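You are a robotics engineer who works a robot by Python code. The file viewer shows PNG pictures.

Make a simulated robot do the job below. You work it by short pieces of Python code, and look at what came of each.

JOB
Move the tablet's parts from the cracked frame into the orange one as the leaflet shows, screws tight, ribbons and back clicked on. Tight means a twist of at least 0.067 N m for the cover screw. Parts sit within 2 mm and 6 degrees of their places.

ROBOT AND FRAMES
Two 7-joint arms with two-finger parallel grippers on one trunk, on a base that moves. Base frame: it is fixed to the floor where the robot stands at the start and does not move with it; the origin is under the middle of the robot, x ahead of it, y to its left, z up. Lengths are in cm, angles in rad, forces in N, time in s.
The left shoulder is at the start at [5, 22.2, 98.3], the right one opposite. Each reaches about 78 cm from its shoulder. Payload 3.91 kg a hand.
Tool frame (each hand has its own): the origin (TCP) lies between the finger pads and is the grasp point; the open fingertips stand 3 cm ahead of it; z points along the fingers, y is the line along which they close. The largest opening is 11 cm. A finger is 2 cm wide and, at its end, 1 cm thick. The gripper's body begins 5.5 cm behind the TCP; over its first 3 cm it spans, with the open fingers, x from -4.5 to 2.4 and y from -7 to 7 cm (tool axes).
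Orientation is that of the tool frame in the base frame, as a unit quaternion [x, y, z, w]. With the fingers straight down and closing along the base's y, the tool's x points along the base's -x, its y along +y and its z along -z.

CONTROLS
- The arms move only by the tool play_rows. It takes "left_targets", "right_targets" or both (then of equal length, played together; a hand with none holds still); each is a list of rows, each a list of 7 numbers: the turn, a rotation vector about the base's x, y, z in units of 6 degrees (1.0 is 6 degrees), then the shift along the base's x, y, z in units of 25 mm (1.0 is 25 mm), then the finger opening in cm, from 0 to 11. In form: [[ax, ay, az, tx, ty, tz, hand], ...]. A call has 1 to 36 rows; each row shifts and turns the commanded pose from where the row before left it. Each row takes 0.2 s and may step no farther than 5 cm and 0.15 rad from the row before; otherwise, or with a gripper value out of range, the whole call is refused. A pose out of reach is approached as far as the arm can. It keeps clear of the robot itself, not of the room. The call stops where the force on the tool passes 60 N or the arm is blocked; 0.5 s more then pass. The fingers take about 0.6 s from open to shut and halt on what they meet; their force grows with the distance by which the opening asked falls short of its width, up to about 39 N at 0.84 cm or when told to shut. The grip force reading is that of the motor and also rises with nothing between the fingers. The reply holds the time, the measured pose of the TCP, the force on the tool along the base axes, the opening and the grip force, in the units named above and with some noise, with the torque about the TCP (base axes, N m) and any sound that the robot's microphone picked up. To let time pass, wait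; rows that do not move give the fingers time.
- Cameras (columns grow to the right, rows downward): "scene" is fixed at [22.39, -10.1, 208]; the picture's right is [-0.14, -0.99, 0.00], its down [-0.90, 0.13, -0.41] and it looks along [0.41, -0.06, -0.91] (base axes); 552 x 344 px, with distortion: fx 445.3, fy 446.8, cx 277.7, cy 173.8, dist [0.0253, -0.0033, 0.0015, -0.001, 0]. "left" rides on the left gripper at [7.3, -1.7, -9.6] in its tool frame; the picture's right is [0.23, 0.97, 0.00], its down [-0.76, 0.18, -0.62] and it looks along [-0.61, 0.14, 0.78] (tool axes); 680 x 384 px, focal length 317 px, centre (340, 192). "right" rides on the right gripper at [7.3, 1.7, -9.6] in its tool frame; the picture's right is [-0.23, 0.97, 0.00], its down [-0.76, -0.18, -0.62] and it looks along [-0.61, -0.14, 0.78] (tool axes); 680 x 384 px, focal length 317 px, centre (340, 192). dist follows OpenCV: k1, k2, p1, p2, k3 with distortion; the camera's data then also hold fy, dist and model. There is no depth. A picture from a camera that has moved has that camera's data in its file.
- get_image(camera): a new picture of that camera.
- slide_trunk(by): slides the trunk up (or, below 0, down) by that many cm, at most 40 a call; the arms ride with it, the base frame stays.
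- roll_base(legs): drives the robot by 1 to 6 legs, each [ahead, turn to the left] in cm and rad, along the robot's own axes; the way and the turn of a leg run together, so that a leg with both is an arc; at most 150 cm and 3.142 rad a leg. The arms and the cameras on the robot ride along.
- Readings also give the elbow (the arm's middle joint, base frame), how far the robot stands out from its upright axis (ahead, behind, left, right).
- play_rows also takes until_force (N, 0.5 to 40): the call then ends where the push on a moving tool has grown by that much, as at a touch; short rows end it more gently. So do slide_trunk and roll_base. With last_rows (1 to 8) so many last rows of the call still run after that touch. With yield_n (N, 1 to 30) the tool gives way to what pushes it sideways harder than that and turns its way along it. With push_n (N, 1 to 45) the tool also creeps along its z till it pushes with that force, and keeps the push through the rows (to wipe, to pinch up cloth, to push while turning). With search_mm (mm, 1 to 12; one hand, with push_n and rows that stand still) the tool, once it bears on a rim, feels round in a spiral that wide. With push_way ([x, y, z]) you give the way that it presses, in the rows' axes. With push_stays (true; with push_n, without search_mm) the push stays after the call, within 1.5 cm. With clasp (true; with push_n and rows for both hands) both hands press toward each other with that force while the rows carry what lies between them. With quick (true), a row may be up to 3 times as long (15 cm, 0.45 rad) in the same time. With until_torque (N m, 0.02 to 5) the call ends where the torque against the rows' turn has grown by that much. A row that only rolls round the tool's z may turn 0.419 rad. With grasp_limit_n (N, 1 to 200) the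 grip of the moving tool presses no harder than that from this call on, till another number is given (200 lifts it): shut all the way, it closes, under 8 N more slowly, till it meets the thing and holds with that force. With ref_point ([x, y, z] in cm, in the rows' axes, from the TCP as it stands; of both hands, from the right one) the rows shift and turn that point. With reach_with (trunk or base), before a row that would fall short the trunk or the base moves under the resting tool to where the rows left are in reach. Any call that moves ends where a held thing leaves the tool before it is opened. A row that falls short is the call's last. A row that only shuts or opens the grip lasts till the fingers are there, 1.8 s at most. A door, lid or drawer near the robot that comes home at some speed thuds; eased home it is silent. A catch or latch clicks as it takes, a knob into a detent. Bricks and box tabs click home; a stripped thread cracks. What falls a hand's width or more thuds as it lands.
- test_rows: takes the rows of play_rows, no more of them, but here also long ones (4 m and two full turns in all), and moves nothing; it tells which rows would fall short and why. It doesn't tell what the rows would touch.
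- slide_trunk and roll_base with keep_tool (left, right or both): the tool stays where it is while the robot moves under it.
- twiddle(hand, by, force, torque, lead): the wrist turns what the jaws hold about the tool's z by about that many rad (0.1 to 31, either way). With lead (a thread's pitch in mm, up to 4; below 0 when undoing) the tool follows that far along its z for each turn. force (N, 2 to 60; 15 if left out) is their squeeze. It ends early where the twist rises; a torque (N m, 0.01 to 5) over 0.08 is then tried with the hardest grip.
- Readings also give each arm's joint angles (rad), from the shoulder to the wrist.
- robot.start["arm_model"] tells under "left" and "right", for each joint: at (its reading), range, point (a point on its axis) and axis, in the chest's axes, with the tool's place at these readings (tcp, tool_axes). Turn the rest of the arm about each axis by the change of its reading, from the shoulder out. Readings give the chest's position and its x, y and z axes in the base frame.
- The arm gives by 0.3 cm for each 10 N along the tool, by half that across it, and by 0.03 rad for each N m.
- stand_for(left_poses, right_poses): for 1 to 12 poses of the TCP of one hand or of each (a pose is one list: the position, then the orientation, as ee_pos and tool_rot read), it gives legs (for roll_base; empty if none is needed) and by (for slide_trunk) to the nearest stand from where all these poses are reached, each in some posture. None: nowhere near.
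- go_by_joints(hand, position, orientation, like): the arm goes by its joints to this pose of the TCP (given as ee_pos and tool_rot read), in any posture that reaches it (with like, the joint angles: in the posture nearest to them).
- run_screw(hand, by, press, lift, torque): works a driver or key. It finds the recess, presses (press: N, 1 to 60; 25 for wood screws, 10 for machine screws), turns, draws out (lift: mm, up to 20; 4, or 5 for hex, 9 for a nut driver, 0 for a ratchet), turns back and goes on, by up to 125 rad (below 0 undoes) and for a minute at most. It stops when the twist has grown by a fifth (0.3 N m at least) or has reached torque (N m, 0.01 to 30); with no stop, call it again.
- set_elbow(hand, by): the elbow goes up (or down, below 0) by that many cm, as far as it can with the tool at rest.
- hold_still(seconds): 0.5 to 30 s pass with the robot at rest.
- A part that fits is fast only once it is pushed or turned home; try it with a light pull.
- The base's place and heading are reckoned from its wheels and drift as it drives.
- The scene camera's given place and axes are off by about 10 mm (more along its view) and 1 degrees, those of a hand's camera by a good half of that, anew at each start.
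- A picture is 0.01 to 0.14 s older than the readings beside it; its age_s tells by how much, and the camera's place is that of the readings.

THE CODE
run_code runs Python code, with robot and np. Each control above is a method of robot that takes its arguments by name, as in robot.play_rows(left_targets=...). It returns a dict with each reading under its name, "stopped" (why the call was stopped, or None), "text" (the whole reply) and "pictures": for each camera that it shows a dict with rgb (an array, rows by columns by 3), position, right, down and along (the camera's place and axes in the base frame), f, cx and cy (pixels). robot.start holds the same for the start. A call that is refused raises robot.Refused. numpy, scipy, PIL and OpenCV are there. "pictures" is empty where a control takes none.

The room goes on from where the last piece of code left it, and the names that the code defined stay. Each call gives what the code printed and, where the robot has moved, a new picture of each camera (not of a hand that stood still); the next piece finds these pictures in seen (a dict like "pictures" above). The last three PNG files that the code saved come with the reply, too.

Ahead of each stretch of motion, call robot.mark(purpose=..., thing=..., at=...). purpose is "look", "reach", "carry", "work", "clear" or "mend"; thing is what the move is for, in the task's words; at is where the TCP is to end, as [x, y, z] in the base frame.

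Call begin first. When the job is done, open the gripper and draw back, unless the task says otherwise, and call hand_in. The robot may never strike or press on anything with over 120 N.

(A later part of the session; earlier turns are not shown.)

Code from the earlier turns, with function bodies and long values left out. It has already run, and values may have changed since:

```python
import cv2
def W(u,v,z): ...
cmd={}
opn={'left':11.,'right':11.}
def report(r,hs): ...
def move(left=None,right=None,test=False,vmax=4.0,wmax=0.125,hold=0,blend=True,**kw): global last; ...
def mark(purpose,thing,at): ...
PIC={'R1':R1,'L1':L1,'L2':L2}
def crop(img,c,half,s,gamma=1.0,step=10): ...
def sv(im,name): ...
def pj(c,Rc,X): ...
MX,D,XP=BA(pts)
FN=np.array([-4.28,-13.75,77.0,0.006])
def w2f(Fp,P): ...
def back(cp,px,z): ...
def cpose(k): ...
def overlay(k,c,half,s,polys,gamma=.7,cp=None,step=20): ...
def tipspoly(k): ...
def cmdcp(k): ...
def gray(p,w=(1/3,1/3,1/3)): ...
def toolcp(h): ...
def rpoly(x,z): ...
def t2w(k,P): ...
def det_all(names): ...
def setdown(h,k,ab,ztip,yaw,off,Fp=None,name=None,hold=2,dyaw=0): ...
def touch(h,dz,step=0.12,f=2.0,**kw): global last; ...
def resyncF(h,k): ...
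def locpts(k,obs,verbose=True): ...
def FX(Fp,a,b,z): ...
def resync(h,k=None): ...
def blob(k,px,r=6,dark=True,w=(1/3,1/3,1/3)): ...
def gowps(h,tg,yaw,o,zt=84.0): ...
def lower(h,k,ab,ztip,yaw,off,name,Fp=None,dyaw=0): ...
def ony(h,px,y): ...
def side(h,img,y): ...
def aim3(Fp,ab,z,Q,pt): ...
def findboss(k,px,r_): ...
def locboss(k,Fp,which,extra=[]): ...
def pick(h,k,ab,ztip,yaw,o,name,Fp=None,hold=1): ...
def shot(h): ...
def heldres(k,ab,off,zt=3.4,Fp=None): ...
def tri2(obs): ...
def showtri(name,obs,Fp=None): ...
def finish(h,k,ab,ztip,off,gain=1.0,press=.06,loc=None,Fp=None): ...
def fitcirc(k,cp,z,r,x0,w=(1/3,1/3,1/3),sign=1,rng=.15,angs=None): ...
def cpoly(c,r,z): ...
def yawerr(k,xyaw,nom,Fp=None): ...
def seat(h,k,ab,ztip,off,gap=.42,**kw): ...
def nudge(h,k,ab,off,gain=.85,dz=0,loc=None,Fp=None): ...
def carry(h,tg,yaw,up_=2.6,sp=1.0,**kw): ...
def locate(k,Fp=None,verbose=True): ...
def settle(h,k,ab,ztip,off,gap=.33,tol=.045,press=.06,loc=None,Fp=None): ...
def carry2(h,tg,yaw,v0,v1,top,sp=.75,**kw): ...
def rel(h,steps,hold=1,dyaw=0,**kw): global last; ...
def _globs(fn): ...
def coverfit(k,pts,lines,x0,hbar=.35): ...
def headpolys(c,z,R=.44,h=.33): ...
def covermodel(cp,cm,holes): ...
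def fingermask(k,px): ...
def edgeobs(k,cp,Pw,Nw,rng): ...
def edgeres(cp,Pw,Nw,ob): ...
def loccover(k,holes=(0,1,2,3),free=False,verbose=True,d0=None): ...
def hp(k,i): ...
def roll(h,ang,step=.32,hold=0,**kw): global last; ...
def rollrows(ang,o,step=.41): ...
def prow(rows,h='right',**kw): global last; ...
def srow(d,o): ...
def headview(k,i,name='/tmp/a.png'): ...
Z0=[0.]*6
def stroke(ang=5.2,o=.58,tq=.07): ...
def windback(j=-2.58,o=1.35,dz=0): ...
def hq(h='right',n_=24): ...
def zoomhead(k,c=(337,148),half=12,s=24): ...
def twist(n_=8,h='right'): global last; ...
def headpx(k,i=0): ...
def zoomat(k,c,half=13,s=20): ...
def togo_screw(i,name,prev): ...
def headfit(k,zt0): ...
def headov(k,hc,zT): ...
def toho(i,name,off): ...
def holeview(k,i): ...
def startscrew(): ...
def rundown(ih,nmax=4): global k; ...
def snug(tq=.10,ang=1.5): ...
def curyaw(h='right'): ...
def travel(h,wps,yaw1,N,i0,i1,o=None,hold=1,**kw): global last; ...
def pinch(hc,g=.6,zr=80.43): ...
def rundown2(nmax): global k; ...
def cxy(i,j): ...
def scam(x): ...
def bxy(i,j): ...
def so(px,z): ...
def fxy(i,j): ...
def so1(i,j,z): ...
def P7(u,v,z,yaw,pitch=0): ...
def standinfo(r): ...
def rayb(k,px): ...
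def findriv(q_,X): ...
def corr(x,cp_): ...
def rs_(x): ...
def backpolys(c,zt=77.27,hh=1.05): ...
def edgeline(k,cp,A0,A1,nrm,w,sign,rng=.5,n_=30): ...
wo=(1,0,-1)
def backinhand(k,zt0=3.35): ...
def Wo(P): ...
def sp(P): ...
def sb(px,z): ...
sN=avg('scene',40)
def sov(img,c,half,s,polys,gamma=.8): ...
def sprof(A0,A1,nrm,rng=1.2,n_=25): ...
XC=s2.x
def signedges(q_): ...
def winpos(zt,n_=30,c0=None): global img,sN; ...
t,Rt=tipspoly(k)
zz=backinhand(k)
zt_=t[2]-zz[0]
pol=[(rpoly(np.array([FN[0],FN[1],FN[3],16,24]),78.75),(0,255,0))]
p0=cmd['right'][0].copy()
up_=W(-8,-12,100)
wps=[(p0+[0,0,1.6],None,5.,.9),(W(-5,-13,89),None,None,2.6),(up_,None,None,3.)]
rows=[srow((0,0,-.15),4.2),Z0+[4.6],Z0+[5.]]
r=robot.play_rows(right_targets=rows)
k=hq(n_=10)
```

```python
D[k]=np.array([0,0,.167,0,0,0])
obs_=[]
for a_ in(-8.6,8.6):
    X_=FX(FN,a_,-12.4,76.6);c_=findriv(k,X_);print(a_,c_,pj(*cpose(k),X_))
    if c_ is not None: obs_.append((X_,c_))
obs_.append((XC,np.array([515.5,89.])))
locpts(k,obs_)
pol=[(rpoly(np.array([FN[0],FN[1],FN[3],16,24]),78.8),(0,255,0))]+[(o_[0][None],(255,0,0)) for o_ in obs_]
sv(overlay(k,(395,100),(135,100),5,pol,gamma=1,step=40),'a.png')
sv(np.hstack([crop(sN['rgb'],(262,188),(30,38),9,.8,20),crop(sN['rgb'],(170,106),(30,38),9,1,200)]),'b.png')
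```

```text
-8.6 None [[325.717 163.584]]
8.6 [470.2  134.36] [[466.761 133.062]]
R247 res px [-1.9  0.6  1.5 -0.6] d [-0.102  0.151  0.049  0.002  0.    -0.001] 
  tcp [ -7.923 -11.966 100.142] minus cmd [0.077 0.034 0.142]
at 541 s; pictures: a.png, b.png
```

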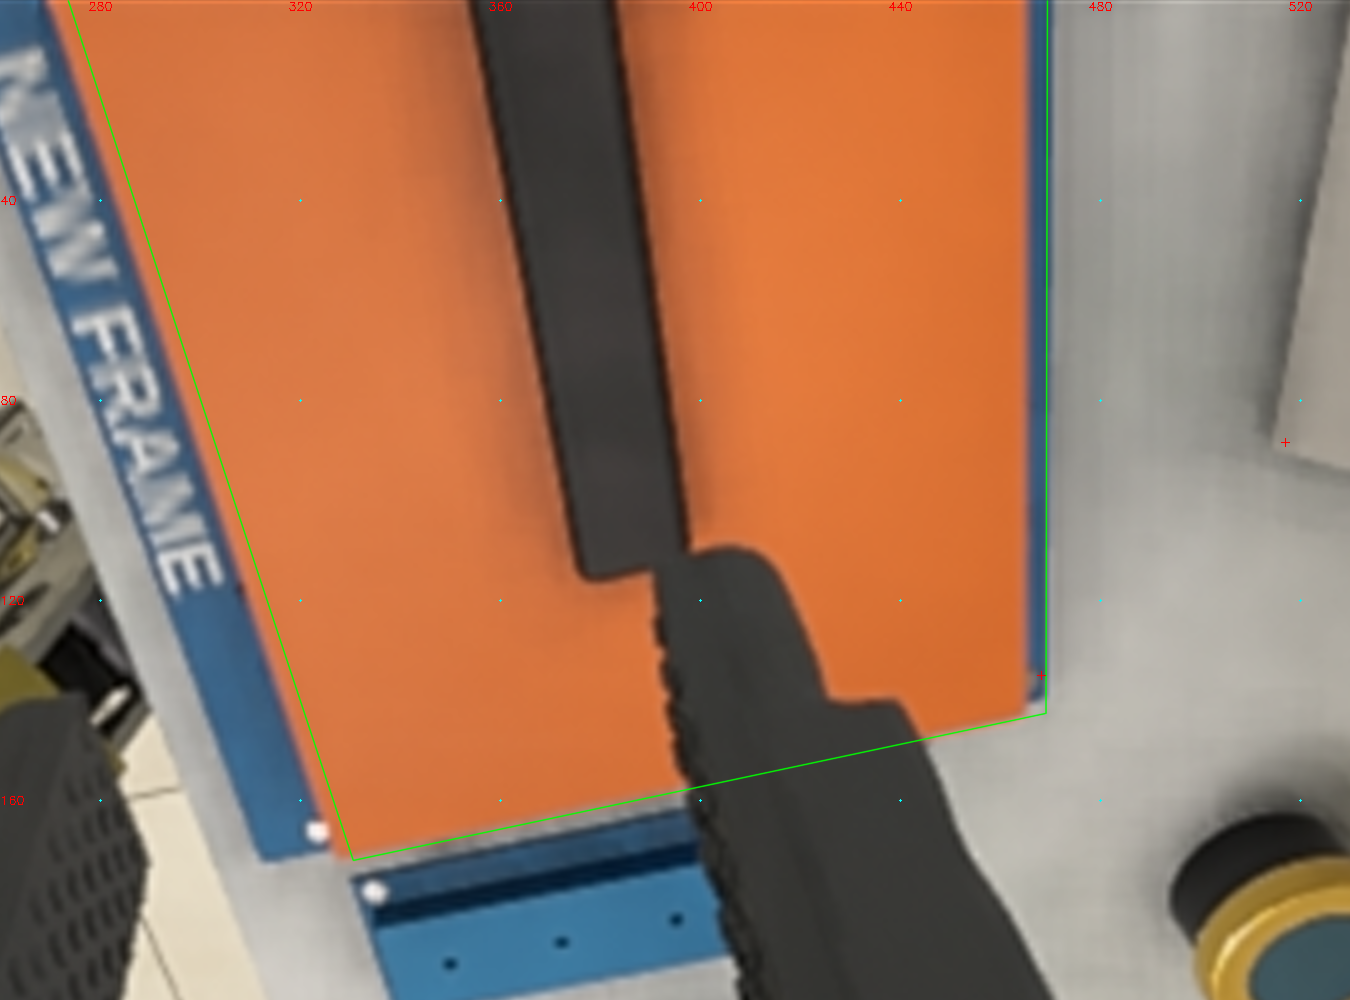

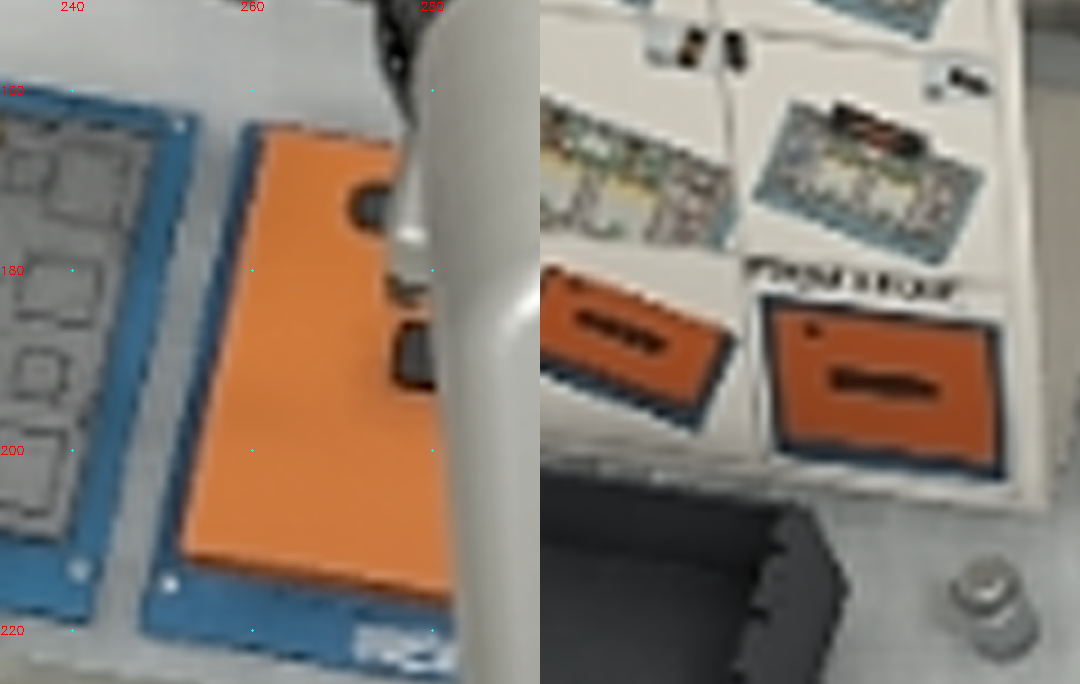

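```python
D[k]=np.array([0,0,.167,0,0,0])
obs_=[(FX(FN,-8.6,-12.4,76.6),(323.4,166.2)),(XC,(514.3,89.2))]
locpts(k,obs_)
cp_=cpose(k)
for nm,A0,A1,nr in(('near',FX(FN,-8,-11,78.8),FX(FN,-8,3,78.8),(-1,0,0)),('far',FX(FN,8,-11,78.8),FX(FN,8,3,78.8),(1,0,0)),('right',FX(FN,-7,-12,78.8),FX(FN,-1,-12,78.8),(0,-1,0))):
    E_=edgeline(k,cp_,A0,A1,nr,wo,1);P_=w2f(FN,back(cp_,E_,78.8));i=1 if nm=='right' else 0
    print(nm,len(E_),'mean',P_[:,i].mean().round(3),'slope',np.polyfit(P_[:,1-i],P_[:,i],1)[0].round(4))
r=robot.get_image(camera='scene')
print(opn)
```

```text
R247 res px [ 0.6 -0.2 -0.2 -0.1] d [ 0.167  0.057 -0.121  0.002 -0.002  0.002] 
  tcp [ -7.654 -12.06   99.972] minus cmd [ 0.346 -0.06  -0.028]
near 30 mean -8.004 slope 0.002
far 27 mean 7.926 slope 0.0034
right 30 mean -11.936 slope -0.0012
{'left': 2.5, 'right': 5.0}
at 541 s; pictures: none, as the robot has not moved
```

Request:
hand_in()

```text
Handed in.
```

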